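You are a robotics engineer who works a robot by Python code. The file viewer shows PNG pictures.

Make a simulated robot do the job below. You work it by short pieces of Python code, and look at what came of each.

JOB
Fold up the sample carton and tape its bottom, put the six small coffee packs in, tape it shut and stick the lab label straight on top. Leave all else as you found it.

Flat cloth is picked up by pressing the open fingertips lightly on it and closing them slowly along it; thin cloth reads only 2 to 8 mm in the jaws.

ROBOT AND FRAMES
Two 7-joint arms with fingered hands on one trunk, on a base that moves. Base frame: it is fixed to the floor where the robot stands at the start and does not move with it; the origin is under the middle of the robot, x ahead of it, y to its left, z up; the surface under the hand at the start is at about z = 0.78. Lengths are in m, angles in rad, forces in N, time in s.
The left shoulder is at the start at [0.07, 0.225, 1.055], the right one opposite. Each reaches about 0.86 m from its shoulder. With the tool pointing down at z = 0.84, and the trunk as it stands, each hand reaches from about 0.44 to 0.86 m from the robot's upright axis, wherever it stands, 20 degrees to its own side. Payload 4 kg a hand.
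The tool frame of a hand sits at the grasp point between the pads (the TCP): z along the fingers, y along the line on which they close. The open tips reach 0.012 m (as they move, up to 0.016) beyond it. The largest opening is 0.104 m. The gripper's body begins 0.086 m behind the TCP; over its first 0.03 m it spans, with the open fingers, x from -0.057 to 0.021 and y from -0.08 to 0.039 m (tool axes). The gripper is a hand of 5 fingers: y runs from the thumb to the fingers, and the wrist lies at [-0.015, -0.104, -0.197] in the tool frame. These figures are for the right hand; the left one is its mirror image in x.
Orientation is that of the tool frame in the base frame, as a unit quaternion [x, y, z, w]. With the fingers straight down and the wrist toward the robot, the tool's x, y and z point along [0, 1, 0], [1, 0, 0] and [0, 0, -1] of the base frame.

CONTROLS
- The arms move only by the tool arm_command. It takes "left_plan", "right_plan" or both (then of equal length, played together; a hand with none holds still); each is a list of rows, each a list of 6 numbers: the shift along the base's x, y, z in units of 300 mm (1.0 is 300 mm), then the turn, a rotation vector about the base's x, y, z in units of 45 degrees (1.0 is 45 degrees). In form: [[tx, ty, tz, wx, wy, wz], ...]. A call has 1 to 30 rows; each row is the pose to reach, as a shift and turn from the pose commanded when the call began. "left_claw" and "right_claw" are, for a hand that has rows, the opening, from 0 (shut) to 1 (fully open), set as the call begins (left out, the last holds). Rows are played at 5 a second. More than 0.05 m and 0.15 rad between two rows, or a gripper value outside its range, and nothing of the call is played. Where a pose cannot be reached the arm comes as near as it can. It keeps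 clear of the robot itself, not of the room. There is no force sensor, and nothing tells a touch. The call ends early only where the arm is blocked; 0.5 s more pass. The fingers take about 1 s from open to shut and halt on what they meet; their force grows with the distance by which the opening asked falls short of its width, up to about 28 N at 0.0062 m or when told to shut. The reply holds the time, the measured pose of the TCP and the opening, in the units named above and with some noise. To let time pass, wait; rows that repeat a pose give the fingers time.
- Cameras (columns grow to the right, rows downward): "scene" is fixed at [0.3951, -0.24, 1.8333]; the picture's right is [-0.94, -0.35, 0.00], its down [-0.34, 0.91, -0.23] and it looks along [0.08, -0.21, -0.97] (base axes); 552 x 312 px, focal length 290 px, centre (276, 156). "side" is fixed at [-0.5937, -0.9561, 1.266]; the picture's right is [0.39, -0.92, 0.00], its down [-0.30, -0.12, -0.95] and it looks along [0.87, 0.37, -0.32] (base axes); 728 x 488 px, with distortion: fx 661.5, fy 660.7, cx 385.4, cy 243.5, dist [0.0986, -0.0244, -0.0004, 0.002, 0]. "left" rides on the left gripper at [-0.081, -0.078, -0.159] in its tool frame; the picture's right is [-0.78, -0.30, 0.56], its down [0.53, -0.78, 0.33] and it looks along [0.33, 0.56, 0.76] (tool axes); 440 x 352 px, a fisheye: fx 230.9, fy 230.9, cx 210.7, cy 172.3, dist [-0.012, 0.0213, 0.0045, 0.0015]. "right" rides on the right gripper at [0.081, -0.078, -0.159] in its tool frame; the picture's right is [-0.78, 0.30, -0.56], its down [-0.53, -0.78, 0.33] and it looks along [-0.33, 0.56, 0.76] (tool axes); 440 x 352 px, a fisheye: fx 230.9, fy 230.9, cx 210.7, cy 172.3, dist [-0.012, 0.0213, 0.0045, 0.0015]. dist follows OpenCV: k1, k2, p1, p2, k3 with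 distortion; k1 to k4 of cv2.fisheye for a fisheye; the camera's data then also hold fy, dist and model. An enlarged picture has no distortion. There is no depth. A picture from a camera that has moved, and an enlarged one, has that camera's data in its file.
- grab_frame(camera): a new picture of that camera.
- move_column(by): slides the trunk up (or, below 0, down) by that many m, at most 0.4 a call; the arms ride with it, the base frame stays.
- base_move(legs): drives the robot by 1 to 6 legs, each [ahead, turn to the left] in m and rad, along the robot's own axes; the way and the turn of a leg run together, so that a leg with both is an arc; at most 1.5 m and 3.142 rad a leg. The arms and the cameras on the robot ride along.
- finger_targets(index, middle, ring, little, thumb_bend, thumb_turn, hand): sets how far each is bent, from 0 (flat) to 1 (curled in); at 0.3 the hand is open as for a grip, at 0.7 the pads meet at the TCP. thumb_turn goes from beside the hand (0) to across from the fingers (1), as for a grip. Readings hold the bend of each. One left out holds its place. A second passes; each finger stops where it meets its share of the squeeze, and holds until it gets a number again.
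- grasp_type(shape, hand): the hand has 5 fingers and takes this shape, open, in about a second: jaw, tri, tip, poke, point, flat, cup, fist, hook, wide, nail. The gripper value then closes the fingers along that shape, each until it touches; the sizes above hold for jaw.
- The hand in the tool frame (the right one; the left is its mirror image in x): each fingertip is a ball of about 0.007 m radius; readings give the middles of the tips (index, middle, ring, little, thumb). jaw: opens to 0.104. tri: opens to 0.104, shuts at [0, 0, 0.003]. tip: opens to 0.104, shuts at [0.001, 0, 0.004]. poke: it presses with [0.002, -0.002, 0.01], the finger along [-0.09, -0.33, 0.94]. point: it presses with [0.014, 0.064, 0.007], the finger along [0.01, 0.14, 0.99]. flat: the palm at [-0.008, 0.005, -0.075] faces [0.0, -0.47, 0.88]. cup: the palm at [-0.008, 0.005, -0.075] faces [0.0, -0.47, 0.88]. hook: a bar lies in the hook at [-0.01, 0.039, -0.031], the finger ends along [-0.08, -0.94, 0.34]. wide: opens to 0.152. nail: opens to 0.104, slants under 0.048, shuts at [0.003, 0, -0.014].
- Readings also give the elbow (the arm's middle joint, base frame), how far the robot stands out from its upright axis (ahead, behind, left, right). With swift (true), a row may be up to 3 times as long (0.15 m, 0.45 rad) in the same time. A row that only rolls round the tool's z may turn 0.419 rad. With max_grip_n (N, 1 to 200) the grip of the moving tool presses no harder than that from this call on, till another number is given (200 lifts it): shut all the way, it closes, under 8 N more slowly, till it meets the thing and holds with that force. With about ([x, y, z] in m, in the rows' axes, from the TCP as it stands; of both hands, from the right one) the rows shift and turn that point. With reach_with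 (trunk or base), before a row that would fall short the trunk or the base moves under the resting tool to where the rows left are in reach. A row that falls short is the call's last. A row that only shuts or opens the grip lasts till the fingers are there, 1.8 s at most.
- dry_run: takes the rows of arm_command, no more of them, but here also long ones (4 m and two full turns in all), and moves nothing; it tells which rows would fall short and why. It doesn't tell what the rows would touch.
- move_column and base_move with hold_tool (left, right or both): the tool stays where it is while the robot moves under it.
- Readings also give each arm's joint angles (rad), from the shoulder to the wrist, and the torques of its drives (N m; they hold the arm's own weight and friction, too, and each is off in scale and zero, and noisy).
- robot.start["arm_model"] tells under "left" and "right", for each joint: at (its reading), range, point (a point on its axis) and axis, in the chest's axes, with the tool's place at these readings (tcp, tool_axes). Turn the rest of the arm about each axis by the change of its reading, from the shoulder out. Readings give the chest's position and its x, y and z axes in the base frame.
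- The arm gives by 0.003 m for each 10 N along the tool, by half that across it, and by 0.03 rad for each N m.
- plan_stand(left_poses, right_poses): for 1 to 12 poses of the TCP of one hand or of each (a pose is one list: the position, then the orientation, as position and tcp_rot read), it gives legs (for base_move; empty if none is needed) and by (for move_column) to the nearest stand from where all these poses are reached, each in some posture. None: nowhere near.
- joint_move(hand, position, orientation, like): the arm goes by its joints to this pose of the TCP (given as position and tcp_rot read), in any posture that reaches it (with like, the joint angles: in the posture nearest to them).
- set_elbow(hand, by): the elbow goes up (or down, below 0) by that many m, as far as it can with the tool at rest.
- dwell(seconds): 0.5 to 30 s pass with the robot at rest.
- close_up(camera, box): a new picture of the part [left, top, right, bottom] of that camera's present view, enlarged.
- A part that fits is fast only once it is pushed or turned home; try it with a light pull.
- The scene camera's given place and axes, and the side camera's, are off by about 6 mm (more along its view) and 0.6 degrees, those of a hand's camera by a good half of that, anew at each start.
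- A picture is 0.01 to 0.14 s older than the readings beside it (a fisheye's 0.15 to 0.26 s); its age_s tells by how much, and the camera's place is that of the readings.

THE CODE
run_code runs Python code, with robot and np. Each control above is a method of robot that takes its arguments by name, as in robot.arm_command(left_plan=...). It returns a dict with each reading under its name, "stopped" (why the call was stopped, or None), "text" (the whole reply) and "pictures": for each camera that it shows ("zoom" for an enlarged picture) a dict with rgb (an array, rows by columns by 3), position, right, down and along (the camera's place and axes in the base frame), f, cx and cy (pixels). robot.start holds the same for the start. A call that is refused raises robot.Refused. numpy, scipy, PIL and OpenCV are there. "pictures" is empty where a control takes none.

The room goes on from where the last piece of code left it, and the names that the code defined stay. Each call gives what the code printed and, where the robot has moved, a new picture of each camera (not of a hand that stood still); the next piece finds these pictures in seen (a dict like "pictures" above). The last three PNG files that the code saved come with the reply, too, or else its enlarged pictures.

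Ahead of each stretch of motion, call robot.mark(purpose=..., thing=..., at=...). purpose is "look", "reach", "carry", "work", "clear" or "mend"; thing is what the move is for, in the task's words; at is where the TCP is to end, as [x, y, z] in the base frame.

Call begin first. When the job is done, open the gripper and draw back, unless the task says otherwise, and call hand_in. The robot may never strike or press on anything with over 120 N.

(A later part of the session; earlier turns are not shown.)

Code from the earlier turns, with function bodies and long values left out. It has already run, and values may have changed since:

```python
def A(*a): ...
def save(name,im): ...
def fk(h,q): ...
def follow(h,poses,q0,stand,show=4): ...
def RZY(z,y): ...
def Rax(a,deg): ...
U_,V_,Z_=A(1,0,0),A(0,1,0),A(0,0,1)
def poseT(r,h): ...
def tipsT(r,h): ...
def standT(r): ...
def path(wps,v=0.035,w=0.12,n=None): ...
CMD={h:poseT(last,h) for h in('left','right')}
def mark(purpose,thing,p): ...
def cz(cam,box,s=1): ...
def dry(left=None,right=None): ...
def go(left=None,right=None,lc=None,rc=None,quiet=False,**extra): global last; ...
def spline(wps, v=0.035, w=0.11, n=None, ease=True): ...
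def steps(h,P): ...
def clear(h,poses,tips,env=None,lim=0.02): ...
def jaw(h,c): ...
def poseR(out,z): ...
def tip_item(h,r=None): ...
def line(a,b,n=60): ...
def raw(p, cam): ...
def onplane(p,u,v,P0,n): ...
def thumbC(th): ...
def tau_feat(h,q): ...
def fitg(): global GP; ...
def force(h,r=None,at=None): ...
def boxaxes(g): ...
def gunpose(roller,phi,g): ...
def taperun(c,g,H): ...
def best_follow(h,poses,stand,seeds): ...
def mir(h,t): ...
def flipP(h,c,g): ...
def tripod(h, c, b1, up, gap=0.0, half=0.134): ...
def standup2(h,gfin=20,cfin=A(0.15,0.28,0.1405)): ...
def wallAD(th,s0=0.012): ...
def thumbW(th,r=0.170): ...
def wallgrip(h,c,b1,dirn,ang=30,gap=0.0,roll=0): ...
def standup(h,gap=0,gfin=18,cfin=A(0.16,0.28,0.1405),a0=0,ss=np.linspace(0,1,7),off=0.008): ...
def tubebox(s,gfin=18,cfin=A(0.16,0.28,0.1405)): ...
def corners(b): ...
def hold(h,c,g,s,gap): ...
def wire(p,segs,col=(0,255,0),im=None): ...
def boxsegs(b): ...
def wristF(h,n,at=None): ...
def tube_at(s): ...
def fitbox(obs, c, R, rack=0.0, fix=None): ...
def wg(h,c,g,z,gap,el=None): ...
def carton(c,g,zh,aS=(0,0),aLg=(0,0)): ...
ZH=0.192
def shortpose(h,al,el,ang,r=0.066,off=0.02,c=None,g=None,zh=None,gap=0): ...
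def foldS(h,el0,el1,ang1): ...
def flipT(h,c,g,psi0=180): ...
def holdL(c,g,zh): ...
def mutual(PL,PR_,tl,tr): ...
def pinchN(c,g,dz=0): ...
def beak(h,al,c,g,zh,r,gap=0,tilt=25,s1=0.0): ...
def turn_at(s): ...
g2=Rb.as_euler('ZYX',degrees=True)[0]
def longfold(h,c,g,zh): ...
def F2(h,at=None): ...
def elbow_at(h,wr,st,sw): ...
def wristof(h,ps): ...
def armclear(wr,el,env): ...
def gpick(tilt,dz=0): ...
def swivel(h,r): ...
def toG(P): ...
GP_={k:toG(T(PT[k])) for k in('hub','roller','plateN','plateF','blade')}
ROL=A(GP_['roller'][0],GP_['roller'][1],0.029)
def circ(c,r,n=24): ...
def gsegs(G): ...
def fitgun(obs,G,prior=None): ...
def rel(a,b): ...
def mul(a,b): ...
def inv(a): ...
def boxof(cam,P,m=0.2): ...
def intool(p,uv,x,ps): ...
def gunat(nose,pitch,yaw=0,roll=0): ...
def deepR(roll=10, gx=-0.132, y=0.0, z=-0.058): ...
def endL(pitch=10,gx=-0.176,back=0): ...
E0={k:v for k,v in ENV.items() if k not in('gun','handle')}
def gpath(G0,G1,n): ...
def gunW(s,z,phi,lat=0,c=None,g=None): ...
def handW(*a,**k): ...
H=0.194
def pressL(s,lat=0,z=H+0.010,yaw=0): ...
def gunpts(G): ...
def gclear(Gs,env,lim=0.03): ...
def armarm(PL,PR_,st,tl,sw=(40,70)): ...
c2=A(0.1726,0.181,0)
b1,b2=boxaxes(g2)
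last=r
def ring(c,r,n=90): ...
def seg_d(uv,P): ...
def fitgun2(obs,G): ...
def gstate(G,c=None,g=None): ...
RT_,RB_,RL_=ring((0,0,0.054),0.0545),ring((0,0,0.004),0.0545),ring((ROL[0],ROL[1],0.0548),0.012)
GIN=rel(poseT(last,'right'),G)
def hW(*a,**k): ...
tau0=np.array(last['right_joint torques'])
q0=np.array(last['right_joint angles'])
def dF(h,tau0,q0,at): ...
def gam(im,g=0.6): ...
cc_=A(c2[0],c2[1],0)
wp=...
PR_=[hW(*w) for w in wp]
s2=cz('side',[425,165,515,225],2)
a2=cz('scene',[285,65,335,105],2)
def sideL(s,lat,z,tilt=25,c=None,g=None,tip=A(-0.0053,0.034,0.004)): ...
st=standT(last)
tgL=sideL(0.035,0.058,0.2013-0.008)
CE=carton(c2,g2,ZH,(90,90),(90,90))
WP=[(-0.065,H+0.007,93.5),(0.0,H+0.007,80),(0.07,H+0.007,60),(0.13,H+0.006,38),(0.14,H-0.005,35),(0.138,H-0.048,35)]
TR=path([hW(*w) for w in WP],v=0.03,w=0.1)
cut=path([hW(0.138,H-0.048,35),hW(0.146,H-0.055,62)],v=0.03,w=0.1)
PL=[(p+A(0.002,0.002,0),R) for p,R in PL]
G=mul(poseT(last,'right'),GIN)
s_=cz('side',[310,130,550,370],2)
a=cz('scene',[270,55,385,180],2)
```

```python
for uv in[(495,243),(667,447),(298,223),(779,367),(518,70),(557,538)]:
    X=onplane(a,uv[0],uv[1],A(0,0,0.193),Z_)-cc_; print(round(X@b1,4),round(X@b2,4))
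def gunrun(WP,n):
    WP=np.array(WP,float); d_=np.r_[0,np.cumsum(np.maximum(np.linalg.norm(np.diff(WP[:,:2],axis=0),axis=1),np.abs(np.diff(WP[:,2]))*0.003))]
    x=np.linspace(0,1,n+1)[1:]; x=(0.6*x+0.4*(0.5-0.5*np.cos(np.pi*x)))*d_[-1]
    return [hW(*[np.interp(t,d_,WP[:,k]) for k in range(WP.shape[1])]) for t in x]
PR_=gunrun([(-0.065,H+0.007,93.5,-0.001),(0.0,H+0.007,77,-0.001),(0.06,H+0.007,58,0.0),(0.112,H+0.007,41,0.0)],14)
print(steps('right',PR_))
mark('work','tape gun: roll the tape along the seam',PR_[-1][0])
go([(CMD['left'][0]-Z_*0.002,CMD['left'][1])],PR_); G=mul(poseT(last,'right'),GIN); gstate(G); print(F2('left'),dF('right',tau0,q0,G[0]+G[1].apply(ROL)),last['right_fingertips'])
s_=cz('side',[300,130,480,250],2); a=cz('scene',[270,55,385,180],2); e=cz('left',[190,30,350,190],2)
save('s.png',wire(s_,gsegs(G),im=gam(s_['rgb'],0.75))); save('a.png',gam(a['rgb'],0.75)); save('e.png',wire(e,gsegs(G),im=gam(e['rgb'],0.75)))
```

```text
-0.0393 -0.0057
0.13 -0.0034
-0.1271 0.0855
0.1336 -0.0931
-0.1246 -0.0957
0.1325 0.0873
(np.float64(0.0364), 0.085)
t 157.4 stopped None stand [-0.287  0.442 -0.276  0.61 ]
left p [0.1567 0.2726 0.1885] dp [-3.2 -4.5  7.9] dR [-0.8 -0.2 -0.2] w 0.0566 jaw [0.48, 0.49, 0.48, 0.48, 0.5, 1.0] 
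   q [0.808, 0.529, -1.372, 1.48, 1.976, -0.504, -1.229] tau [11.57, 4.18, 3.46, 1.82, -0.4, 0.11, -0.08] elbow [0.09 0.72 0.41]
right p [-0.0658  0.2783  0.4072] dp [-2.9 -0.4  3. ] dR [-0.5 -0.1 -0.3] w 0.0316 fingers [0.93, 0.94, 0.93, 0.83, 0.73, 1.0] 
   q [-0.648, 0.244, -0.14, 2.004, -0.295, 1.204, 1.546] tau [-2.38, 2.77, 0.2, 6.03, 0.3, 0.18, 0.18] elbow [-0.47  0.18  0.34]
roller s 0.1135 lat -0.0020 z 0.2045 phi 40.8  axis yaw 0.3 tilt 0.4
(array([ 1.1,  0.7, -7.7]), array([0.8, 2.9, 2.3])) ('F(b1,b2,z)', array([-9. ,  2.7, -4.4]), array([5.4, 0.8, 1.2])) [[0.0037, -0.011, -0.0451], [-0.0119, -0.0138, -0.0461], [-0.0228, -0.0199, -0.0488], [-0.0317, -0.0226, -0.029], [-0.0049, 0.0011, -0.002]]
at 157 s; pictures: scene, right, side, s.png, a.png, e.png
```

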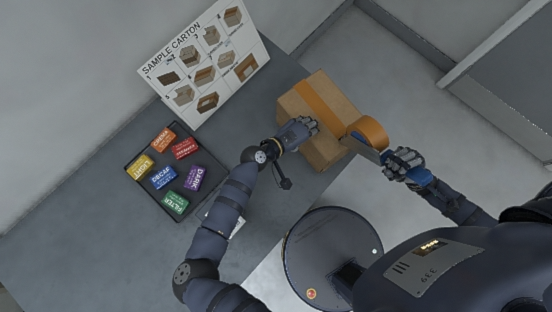

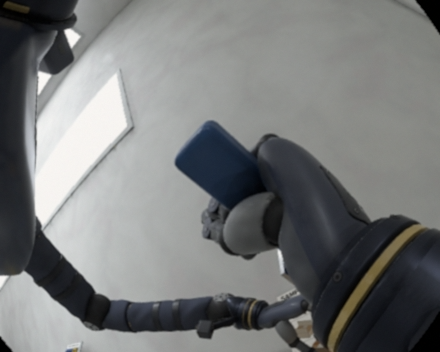

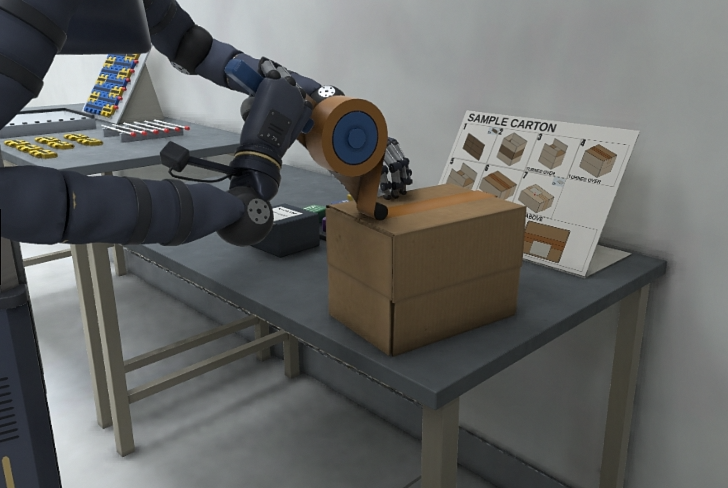

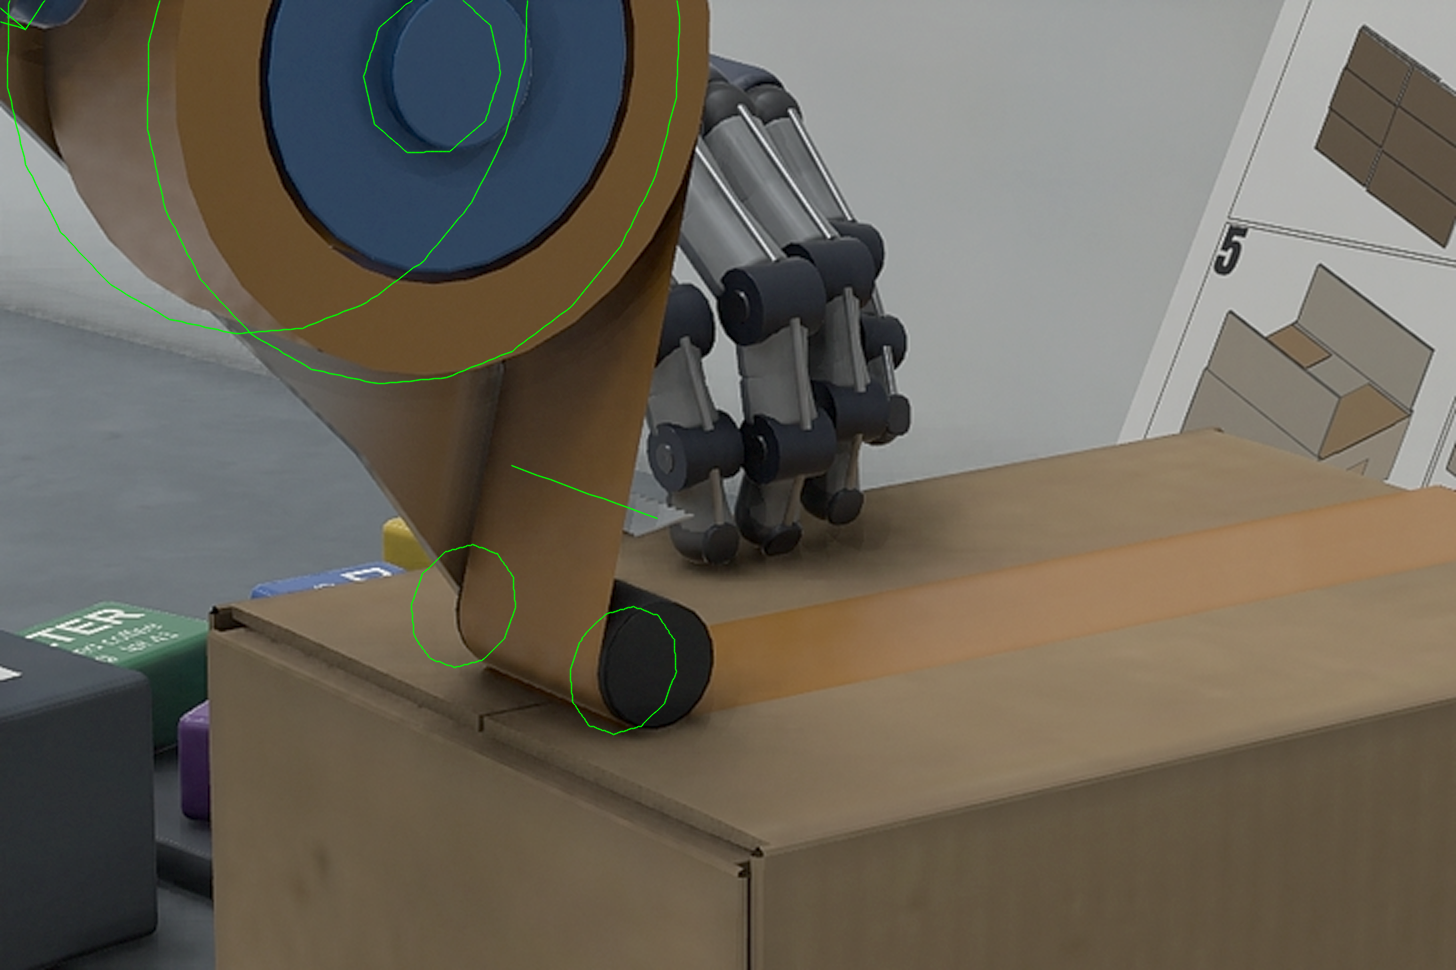

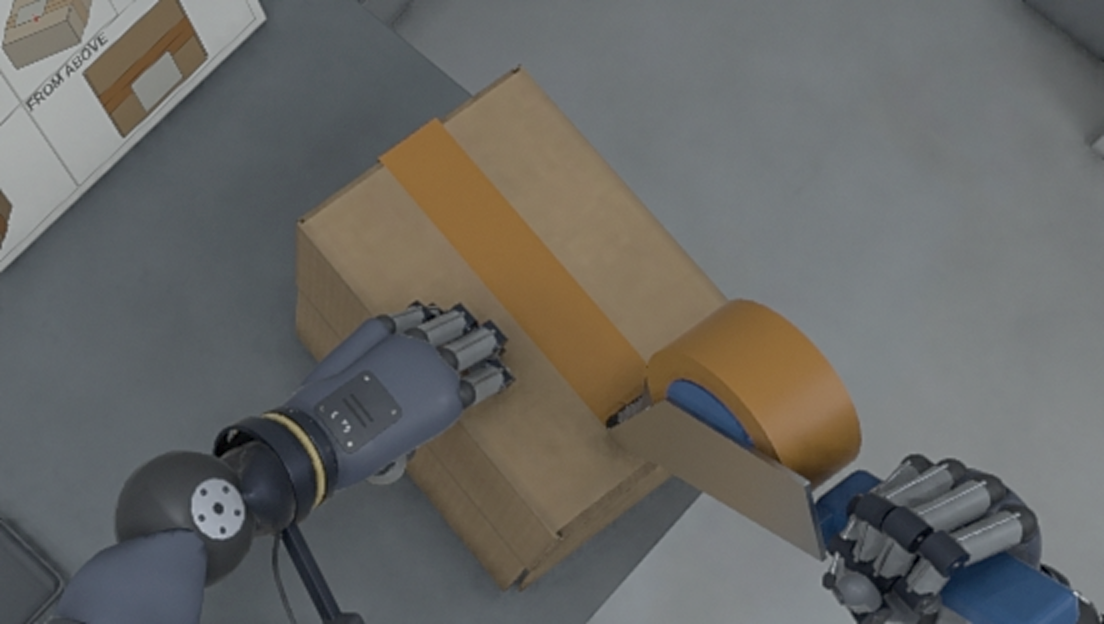

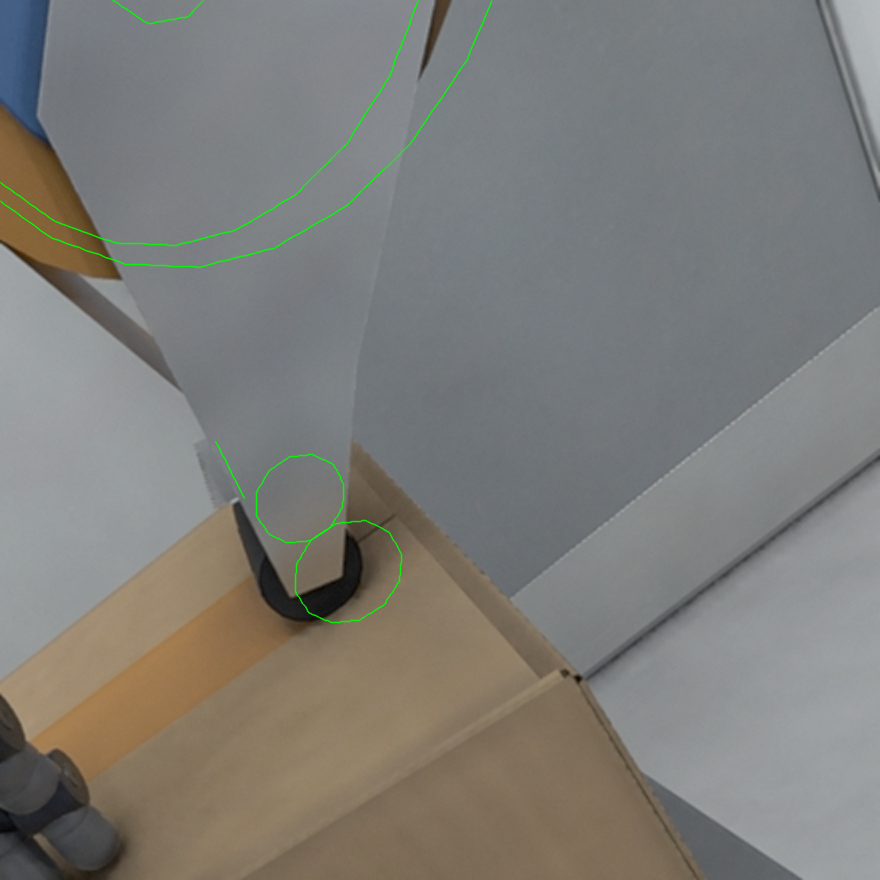

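```python
RLb=ring((ROL[0],ROL[1],0.0045),0.012)
obs=[(s_,(661,667),GP_['roller']),(s_,(692,515),GP_['blade']),(s_,(176,90),RT_),(s_,(430,374),RT_),(s_,(709,20),RT_),(e,(310,568),A(ROL[0],ROL[1],0.0045)),(a,(824,556),GP_['plateN']),(a,(811,484),GP_['plateF']),(a,(860,425),RT_),(a,(740,300),RT_)]
Gf=fitgun2(obs,G); gstate(Gf); gstate(G)
GINb=rel(poseT(last,'right'),Gf); print(GINb[0],GINb[1].as_matrix().round(2))
for uv in[(757,853),(216,610),(482,717),(745,872)]:
    X=onplane(s_,uv[0],uv[1],cc_+b1*0.131,b1)-cc_; print('side',round(X@b2,4),round(X[2],4))
for uv,nm in[((566,672),'flap corner'),((582,680),'wall corner'),((397,516),'seam end')]:
    X=onplane(e,uv[0],uv[1],A(0,0,0.192),Z_)-cc_; print(nm,round(X@b1,4),round(X@b2,4))
```

```text
shift mm [ 4.8  0.4 -0.1] rot deg [-0.6 -0.3 -1.3] res mm [-0.1 -0.6  0.1 -0.7  0.5  0.6  0.6  1.   1.8  1.3  1.1 -1.7  0.1 -1.1 -1.4]
roller s 0.1076 lat -0.0060 z 0.2056 phi 40.3  axis yaw 1.6 tilt 1.0
roller s 0.1135 lat -0.0020 z 0.2045 phi 40.8  axis yaw 0.3 tilt 0.4
[-0.1358 -0.0068 -0.0295] [[-0.99 -0.14 -0.03]
 [-0.14  0.88  0.46]
 [-0.04  0.46 -0.89]]
side -0.0924 0.1907
side 0.0889 0.1916
side -0.0066 0.1936
side -0.0889 0.1863
flap corner 0.1334 0.0827
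wall corner 0.1344 0.0869
seam end 0.1305 -0.0101
at 157 s; pictures: none, as the robot has not moved
```

```python
GIN_a=GIN; GIN=GINb; eR=A(0,0,0); gstate(mul(CMD['right'],GIN)); tau1=np.array(last['right_joint torques']); q1=np.array(last['right_joint angles'])
wp=[(0.112,0.2015,39,-0.003),(0.120,0.2012,37.5,-0.002),(0.127,0.2005,36,-0.002),(0.1325,0.1985,35,-0.002),(0.1365,0.1935,34,-0.002),(0.139,0.188,34,-0.002),(0.1395,0.180,34,-0.002),(0.1395,0.171,34,-0.002),(0.1395,0.162,34,-0.002),(0.1395,0.153,34,-0.002),(0.1395,0.146,34,-0.002),(0.1395,0.142,34,-0.002)]
PR_=[hW(*w) for w in wp]; print(steps('right',PR_))
mark('work','tape gun: roll the tape down the near wall',PR_[-1][0])
go(None,PR_); G=mul(poseT(last,'right'),GIN); gstate(G); print(F2('left'),dF('right',tau0,q0,G[0]+G[1].apply(ROL)),last['right_fingertips'])
s_=cz('side',[280,170,460,290],2); a=cz('scene',[290,100,400,190],2); e=cz('left',[210,40,370,200],2)
save('s.png',wire(s_,gsegs(G),im=gam(s_['rgb'],0.7))); save('a.png',gam(a['rgb'],0.75)); save('e.png',wire(e,gsegs(G),im=gam(e['rgb'],0.75)))
```

```text
roller s 0.1052 lat -0.0028 z 0.2016 phi 40.6  axis yaw 1.3 tilt 0.5
(np.float64(0.015), 0.037)
t 160.3 stopped None stand [-0.286  0.442 -0.276  0.61 ]
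left p [0.1586 0.2737 0.1889] dp [-1.3 -3.5  8.3] dR [-0.8 -0.2 -0.2] w 0.0567 jaw [0.48, 0.48, 0.48, 0.48, 0.5, 1.0] 
   q [0.81, 0.531, -1.374, 1.482, 1.974, -0.504, -1.225] tau [10.81, 4.1, 3.46, 1.96, -0.21, -0.05, -0.12] elbow [0.09 0.72 0.41]
right p [-0.1232  0.2836  0.3293] dp [-2.5 -0.1  2. ] dR [0.  0.4 0. ] w 0.0308 fingers [0.93, 0.94, 0.93, 0.84, 0.73, 1.0] 
   q [-0.632, 0.232, -0.171, 1.681, -0.297, 1.599, 1.421] tau [-1.2, 2.34, 0.77, 7.6, 0.45, 0.96, -0.27] elbow [-0.47  0.19  0.34]
roller s 0.1432 lat -0.0027 z 0.1429 phi 34.4  axis yaw -0.0 tilt 0.1
(array([ 0.4,  1.3, -6.8]), array([0.8, 2.9, 2.3])) ('F(b1,b2,z)', array([-3.8,  0.3,  1.3]), array([3.4, 0.6, 0.7])) [[0.0037, -0.011, -0.0451], [-0.0119, -0.0138, -0.0461], [-0.0228, -0.0199, -0.0488], [-0.0324, -0.0239, -0.0298], [-0.0034, 0.0004, -0.0021]]
at 160 s; pictures: scene, right, side, s.png, a.png, e.png
```

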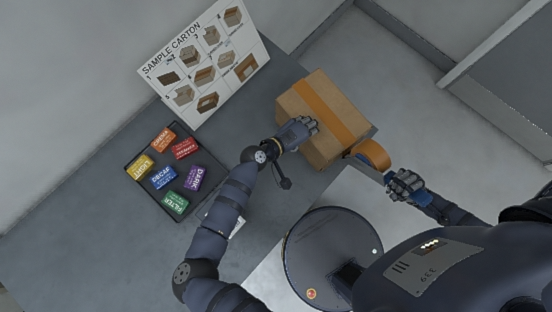

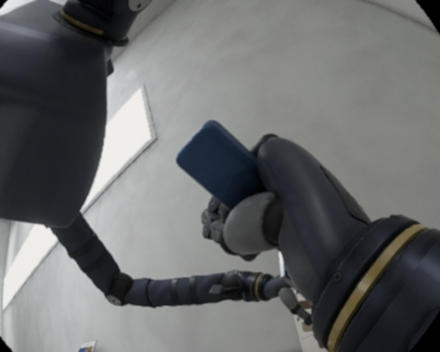

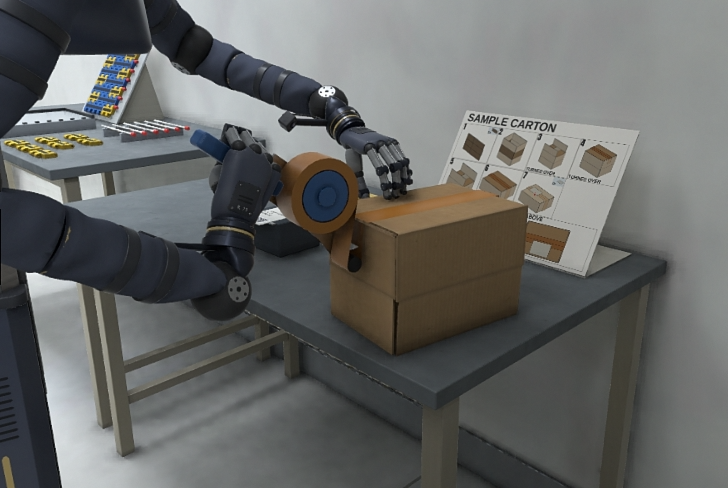

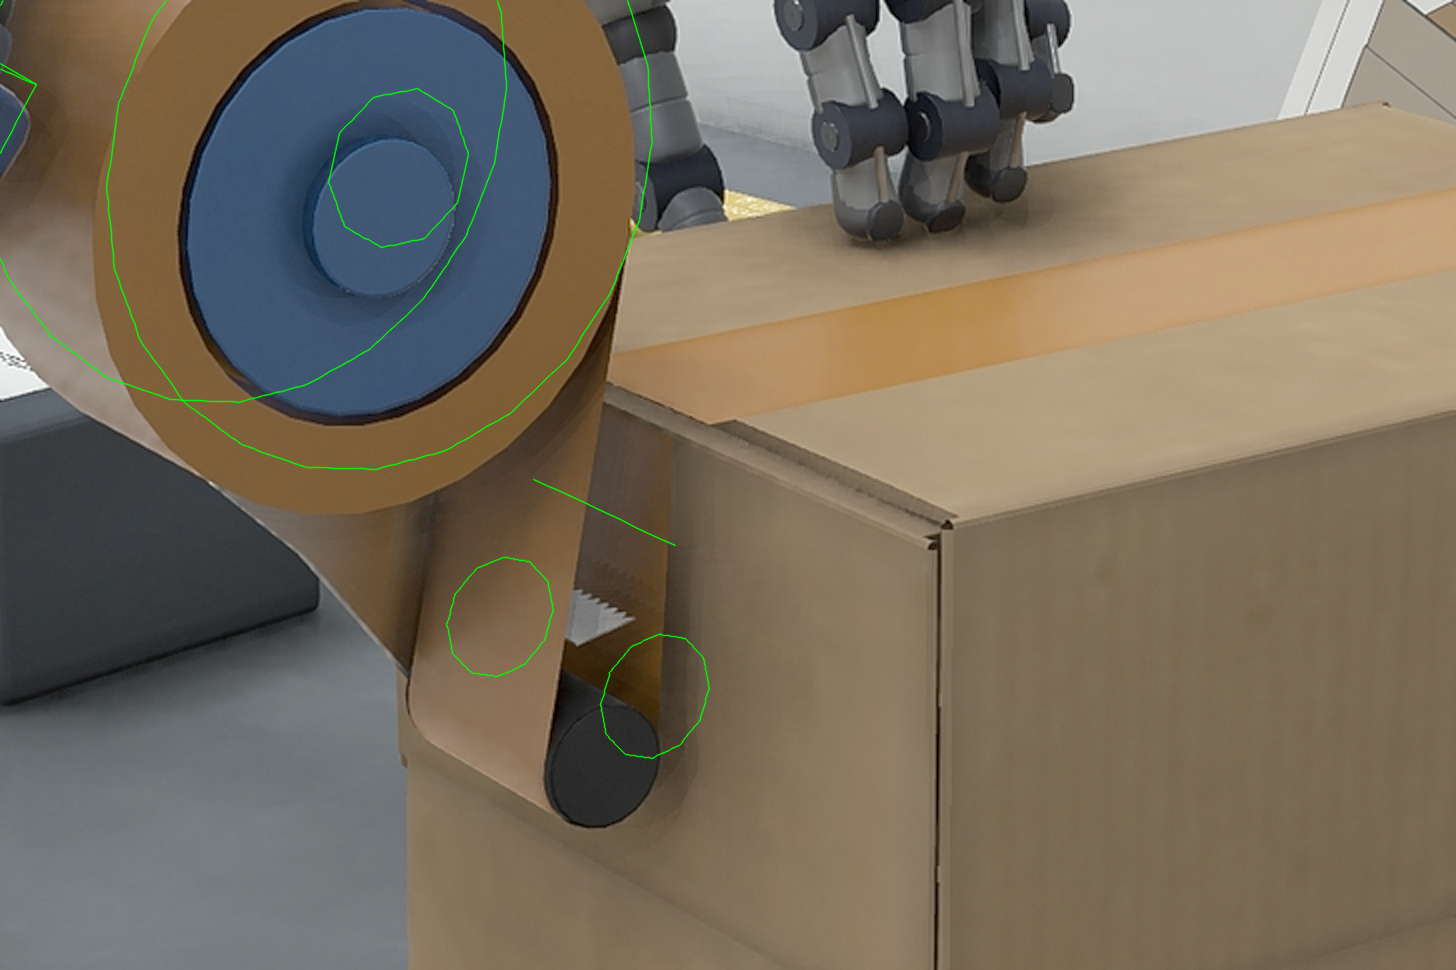

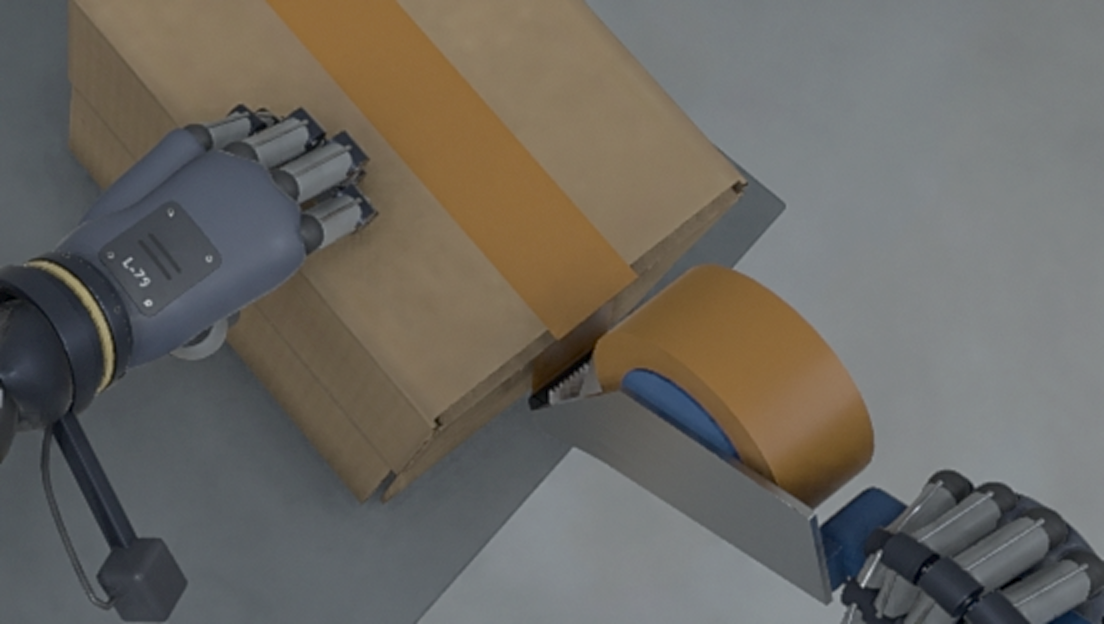

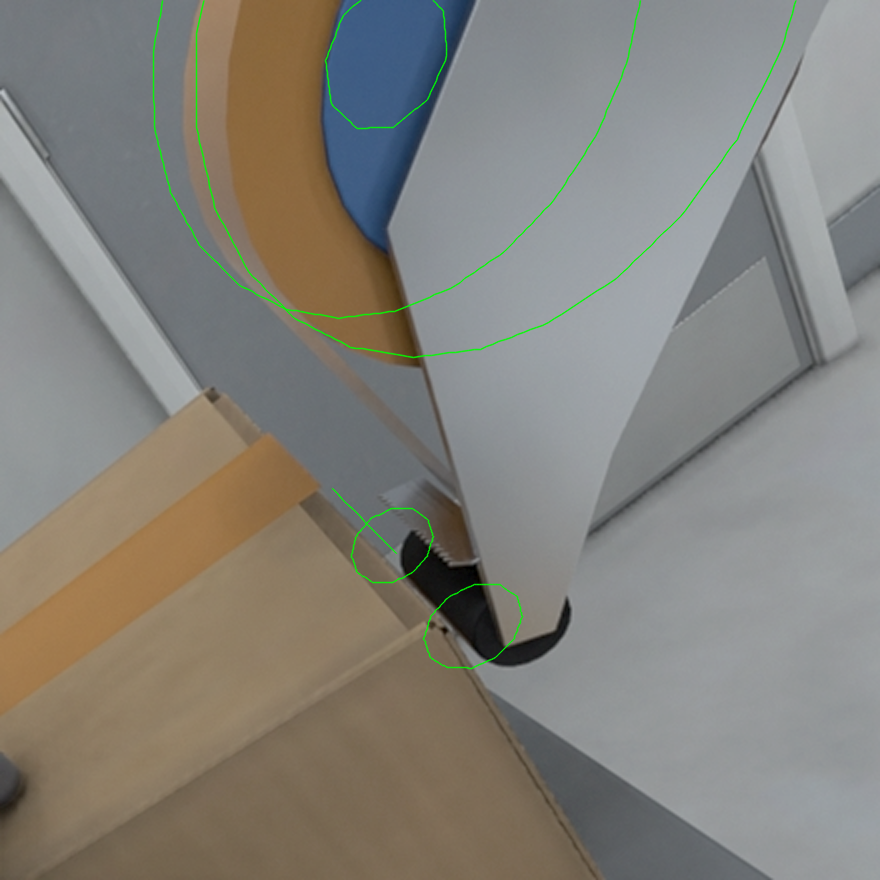

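```python
obs=[(s_,(604,766),GP_['roller']),(s_,(633,618),GP_['blade']),(s_,(93,230),RT_),(s_,(345,513),RT_),(s_,(634,160),RT_),(e,(521,622),A(ROL[0],ROL[1],0.0045)),(a,(831,600),GP_['plateN']),(a,(816,515),GP_['plateF']),(a,(873,440),RT_),(a,(712,266),RT_)]
Gf=fitgun2(obs,G); gstate(Gf); GIN=rel(poseT(last,'right'),Gf); gstate(mul(CMD['right'],GIN))
g0=mul(CMD['right'],GIN); r0=g0[0]+g0[1].apply(ROL)-cc_; s0,z0,l0=r0@b1,r0[2],r0@b2
bl=lambda ph:(0.0113*np.cos(np.radians(ph))-0.0261*np.sin(np.radians(ph)))
print([round(bl(p),4) for p in(38,48,58,62)])
wp=[(s0,z0,43,l0),(s0,z0,48,l0),(s0+0.001,z0,53,l0),(s0+0.003,z0-0.001,58,l0),(s0+0.005,z0-0.002,62,l0),(s0+0.011,z0-0.004,64,l0),(s0+0.024,z0-0.005,65,l0),(s0+0.04,z0-0.003,66,l0),(s0+0.05,z0,67,l0)]
PR_=[hW(*w) for w in wp]; print(steps('right',PR_)); gclear([mul(p,GIN) for p in PR_],{k:v for k,v in CE.items() if 'flap' in k})
mark('work','tape gun: cut the tape with the blade',PR_[-1][0])
go(None,PR_); G=mul(poseT(last,'right'),GIN); gstate(G); print(F2('left'),dF('right',tau0,q0,G[0]+G[1].apply(ROL)),last['right_fingertips'])
s_=cz('side',[260,160,470,300],2); a=cz('scene',[290,100,400,190],2); e=cz('left',[210,40,370,200],2)
save('s.png',wire(s_,gsegs(G),im=gam(s_['rgb'],0.7))); save('a.png',gam(a['rgb'],0.75)); save('e.png',wire(e,gsegs(G),im=gam(e['rgb'],0.75)))
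```

```text
shift mm [0.7 1.2 0.6] rot deg [ 0.6  4.  -0.3] res mm [ 0.4 -0.1  0.1 -0.7  0.5  0.4  0.7  1.1  1.2  0.6  0.3 -1.3  0.4 -1.8 -1.2]
roller s 0.1542 lat -0.0025 z 0.1318 phi 38.4  axis yaw 0.3 tilt 0.2
roller s 0.1504 lat -0.0018 z 0.1308 phi 38.0  axis yaw 0.3 tilt 0.1
[np.float64(-0.0072), np.float64(-0.0118), np.float64(-0.0161), np.float64(-0.0177)]
(np.float64(0.0219), 0.087)
gun clearance {'flapL': (0.0051, 5), 'flapN': (0.0059, 5), 'flapF': (0.0059, 5)}
t 162.6 stopped None stand [-0.286  0.442 -0.276  0.61 ]
left p [0.1582 0.274  0.1894] dp [-1.7 -3.1  8.8] dR [-0.9 -0.3 -0.3] w 0.0565 jaw [0.48, 0.48, 0.48, 0.48, 0.5, 1.0] 
   q [0.808, 0.531, -1.37, 1.484, 1.977, -0.506, -1.23] tau [10.07, 4.89, 3.22, 1.64, -0.38, 0.16, -0.14] elbow [0.09 0.73 0.41]
right p [-0.0593  0.2718  0.3797] dp [-1.9 -0.4  1.4] dR [-0.2  0.3  0. ] w 0.0308 fingers [0.93, 0.93, 0.93, 0.84, 0.73, 1.0] 
   q [-0.805, 0.312, -0.133, 2.11, -0.278, 0.897, 1.698] tau [-1.64, 1.35, 0.59, 9.02, 0.49, 1.24, -0.19] elbow [-0.51  0.17  0.38]
roller s 0.2034 lat -0.0035 z 0.1322 phi 67.3  axis yaw -0.0 tilt 0.2
(array([ 1.3,  0.5, -8. ]), array([0.8, 2.9, 2.3])) ('F(b1,b2,z)', array([-15.5,   5.5,  -8.9]), array([5.2, 1.2, 3.5])) [[0.0037, -0.011, -0.0451], [-0.0119, -0.0138, -0.0461], [-0.0228, -0.0199, -0.0488], [-0.0324, -0.0239, -0.0298], [-0.0034, 0.0004, -0.0021]]
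at 163 s; pictures: scene, right, side, s.png, a.png, e.png
```

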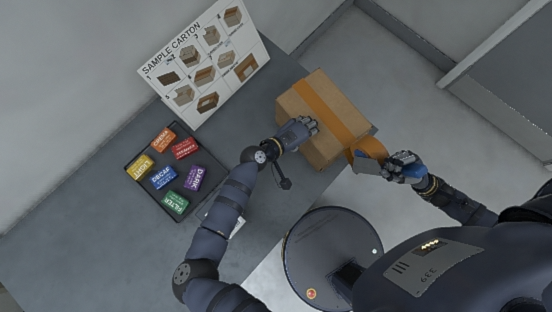

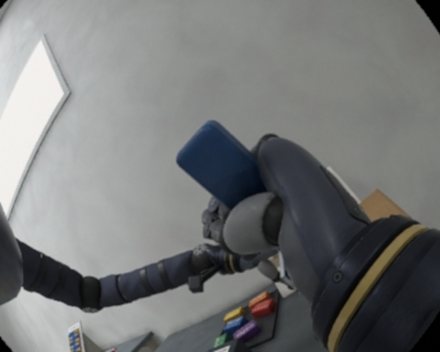

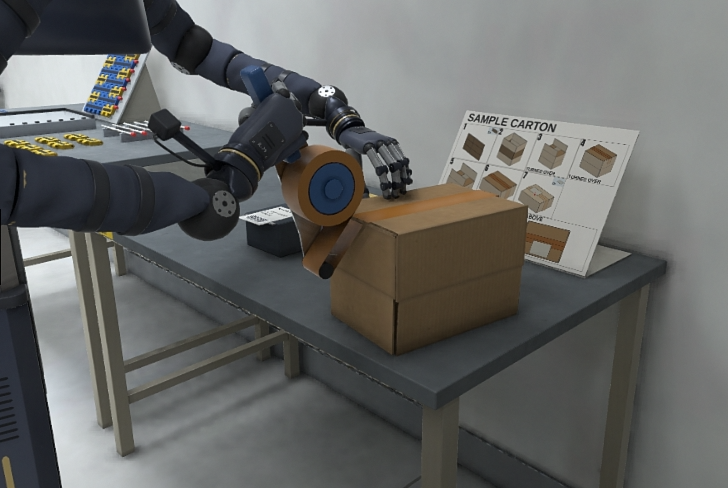

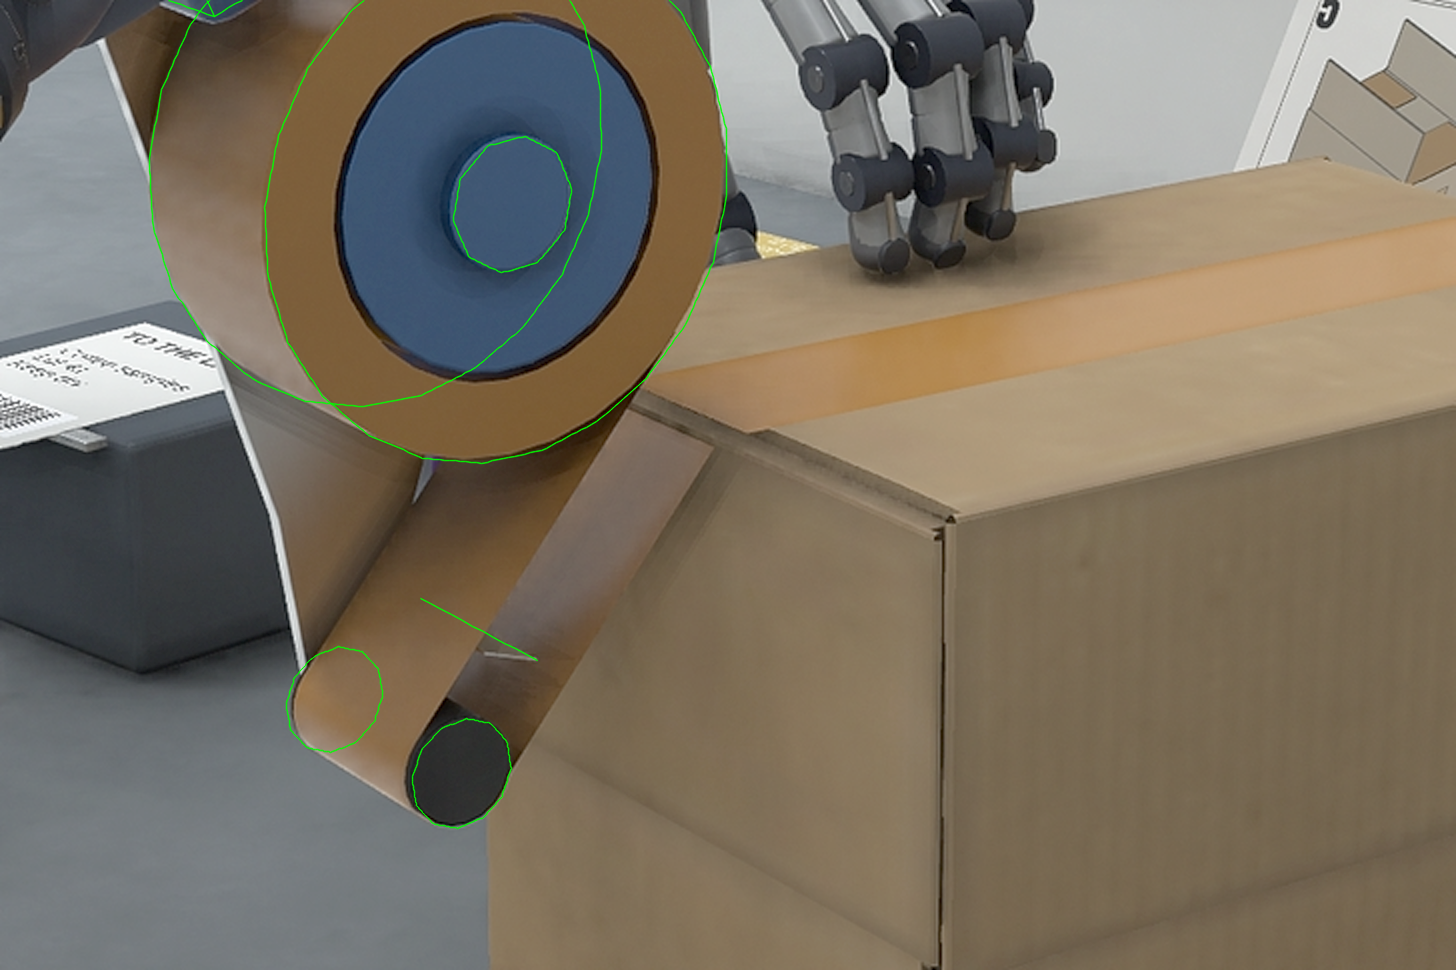

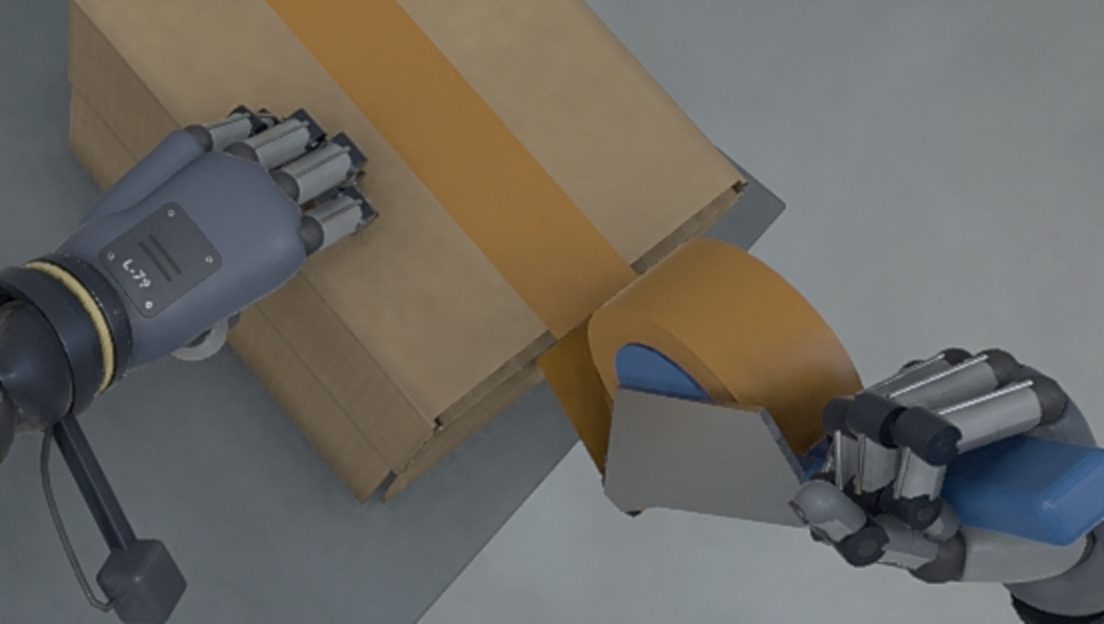

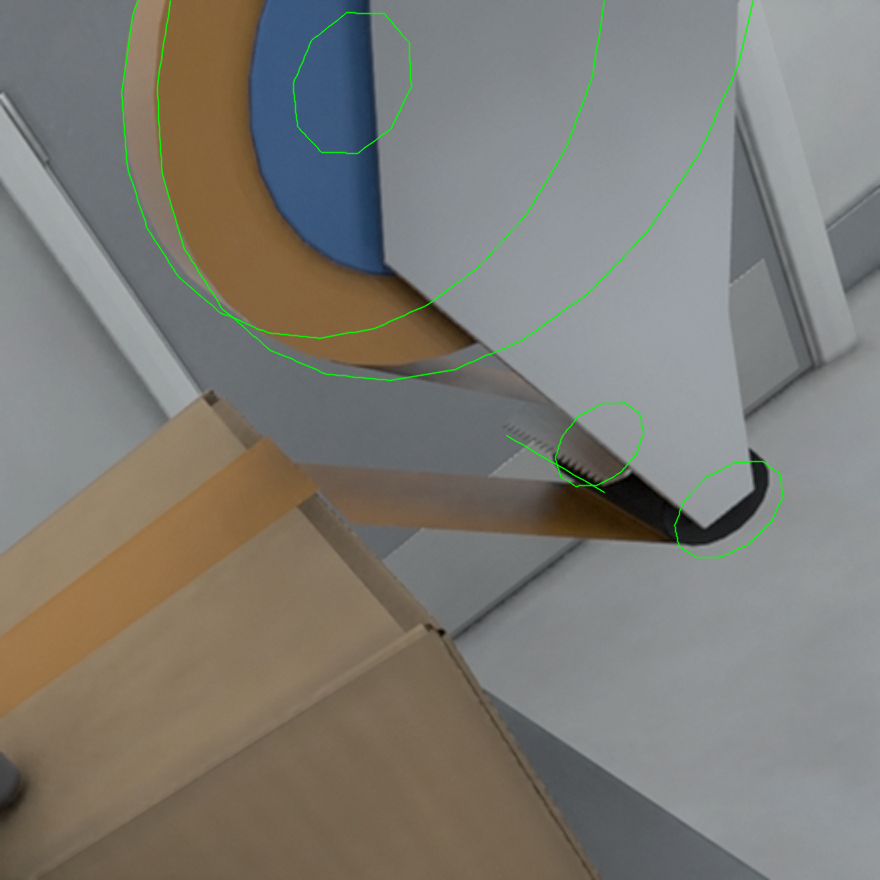

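```python
for uv,nm in[((429,626),'flap corner'),((443,632),'wall corner'),((213,393),'far corner')]:
    X=onplane(e,uv[0],uv[1],A(0,0,0.190),Z_)-cc_; print(nm,round(X@b1,4),round(X@b2,4))
PR_=gunrun([(s0+0.05,z0,67,l0),(0.170,0.165,44,-0.002),(0.148,0.176,33,-0.002)],7)+[hW(*w) for w in[(0.141,0.176,32,-0.002),(0.137,0.175,32,-0.002),(0.1365,0.169,32,-0.002),(0.1365,0.161,32,-0.002),(0.1365,0.153,32,-0.002),(0.1365,0.145,32,-0.002),(0.1365,0.140,32,-0.002)]]
print(steps('right',PR_))
mark('mend','tape gun: press the tape onto the near wall',PR_[-1][0])
go(None,PR_); G=mul(poseT(last,'right'),GIN); gstate(G); print(F2('left'),dF('right',tau0,q0,G[0]+G[1].apply(ROL)),last['right_fingertips'])
s_=cz('side',[280,170,460,290],2); a=cz('scene',[290,100,400,190],2); e=cz('left',[210,40,370,200],2)
save('s.png',wire(s_,gsegs(G),im=gam(s_['rgb'],0.7))); save('a.png',gam(a['rgb'],0.75)); save('e.png',wire(e,gsegs(G),im=gam(e['rgb'],0.75)))
```

```text
flap corner 0.1303 0.0784
wall corner 0.1313 0.0822
far corner 0.1298 -0.1045
(np.float64(0.0157), 0.104)
t 166.4 stopped None stand [-0.287  0.442 -0.276  0.61 ]
left p [0.1582 0.274  0.1893] dp [-1.7 -3.1  8.7] dR [-0.9 -0.4 -0.2] w 0.0564 jaw [0.48, 0.48, 0.48, 0.48, 0.5, 1.0] 
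   q [0.808, 0.531, -1.37, 1.482, 1.977, -0.506, -1.23] tau [10.52, 3.82, 3.45, 1.61, -0.35, 0.02, -0.03] elbow [0.09 0.73 0.41]
right p [-0.128   0.2829  0.3209] dp [-1.  -0.6  1.8] dR [ 0.1  0.7 -0.3] w 0.0309 fingers [0.93, 0.93, 0.93, 0.84, 0.73, 1.0] 
   q [-0.574, 0.227, -0.183, 1.606, -0.305, 1.707, 1.374] tau [-0.55, 2.18, 1.03, 8.13, 0.7, 0.68, -0.37] elbow [-0.45  0.18  0.33]
roller s 0.1399 lat -0.0037 z 0.1396 phi 32.7  axis yaw 0.3 tilt 0.0
(array([ 0.7,  0.9, -7.7]), array([0.8, 2.9, 2.3])) ('F(b1,b2,z)', array([-6.1,  0.2,  1. ]), array([3.2, 0.6, 0.6])) [[0.0037, -0.011, -0.0451], [-0.0117, -0.0131, -0.0463], [-0.0228, -0.0199, -0.0488], [-0.0321, -0.0242, -0.0312], [-0.0034, 0.0004, -0.0021]]
at 166 s; pictures: scene, right, side, s.png, a.png, e.png
```

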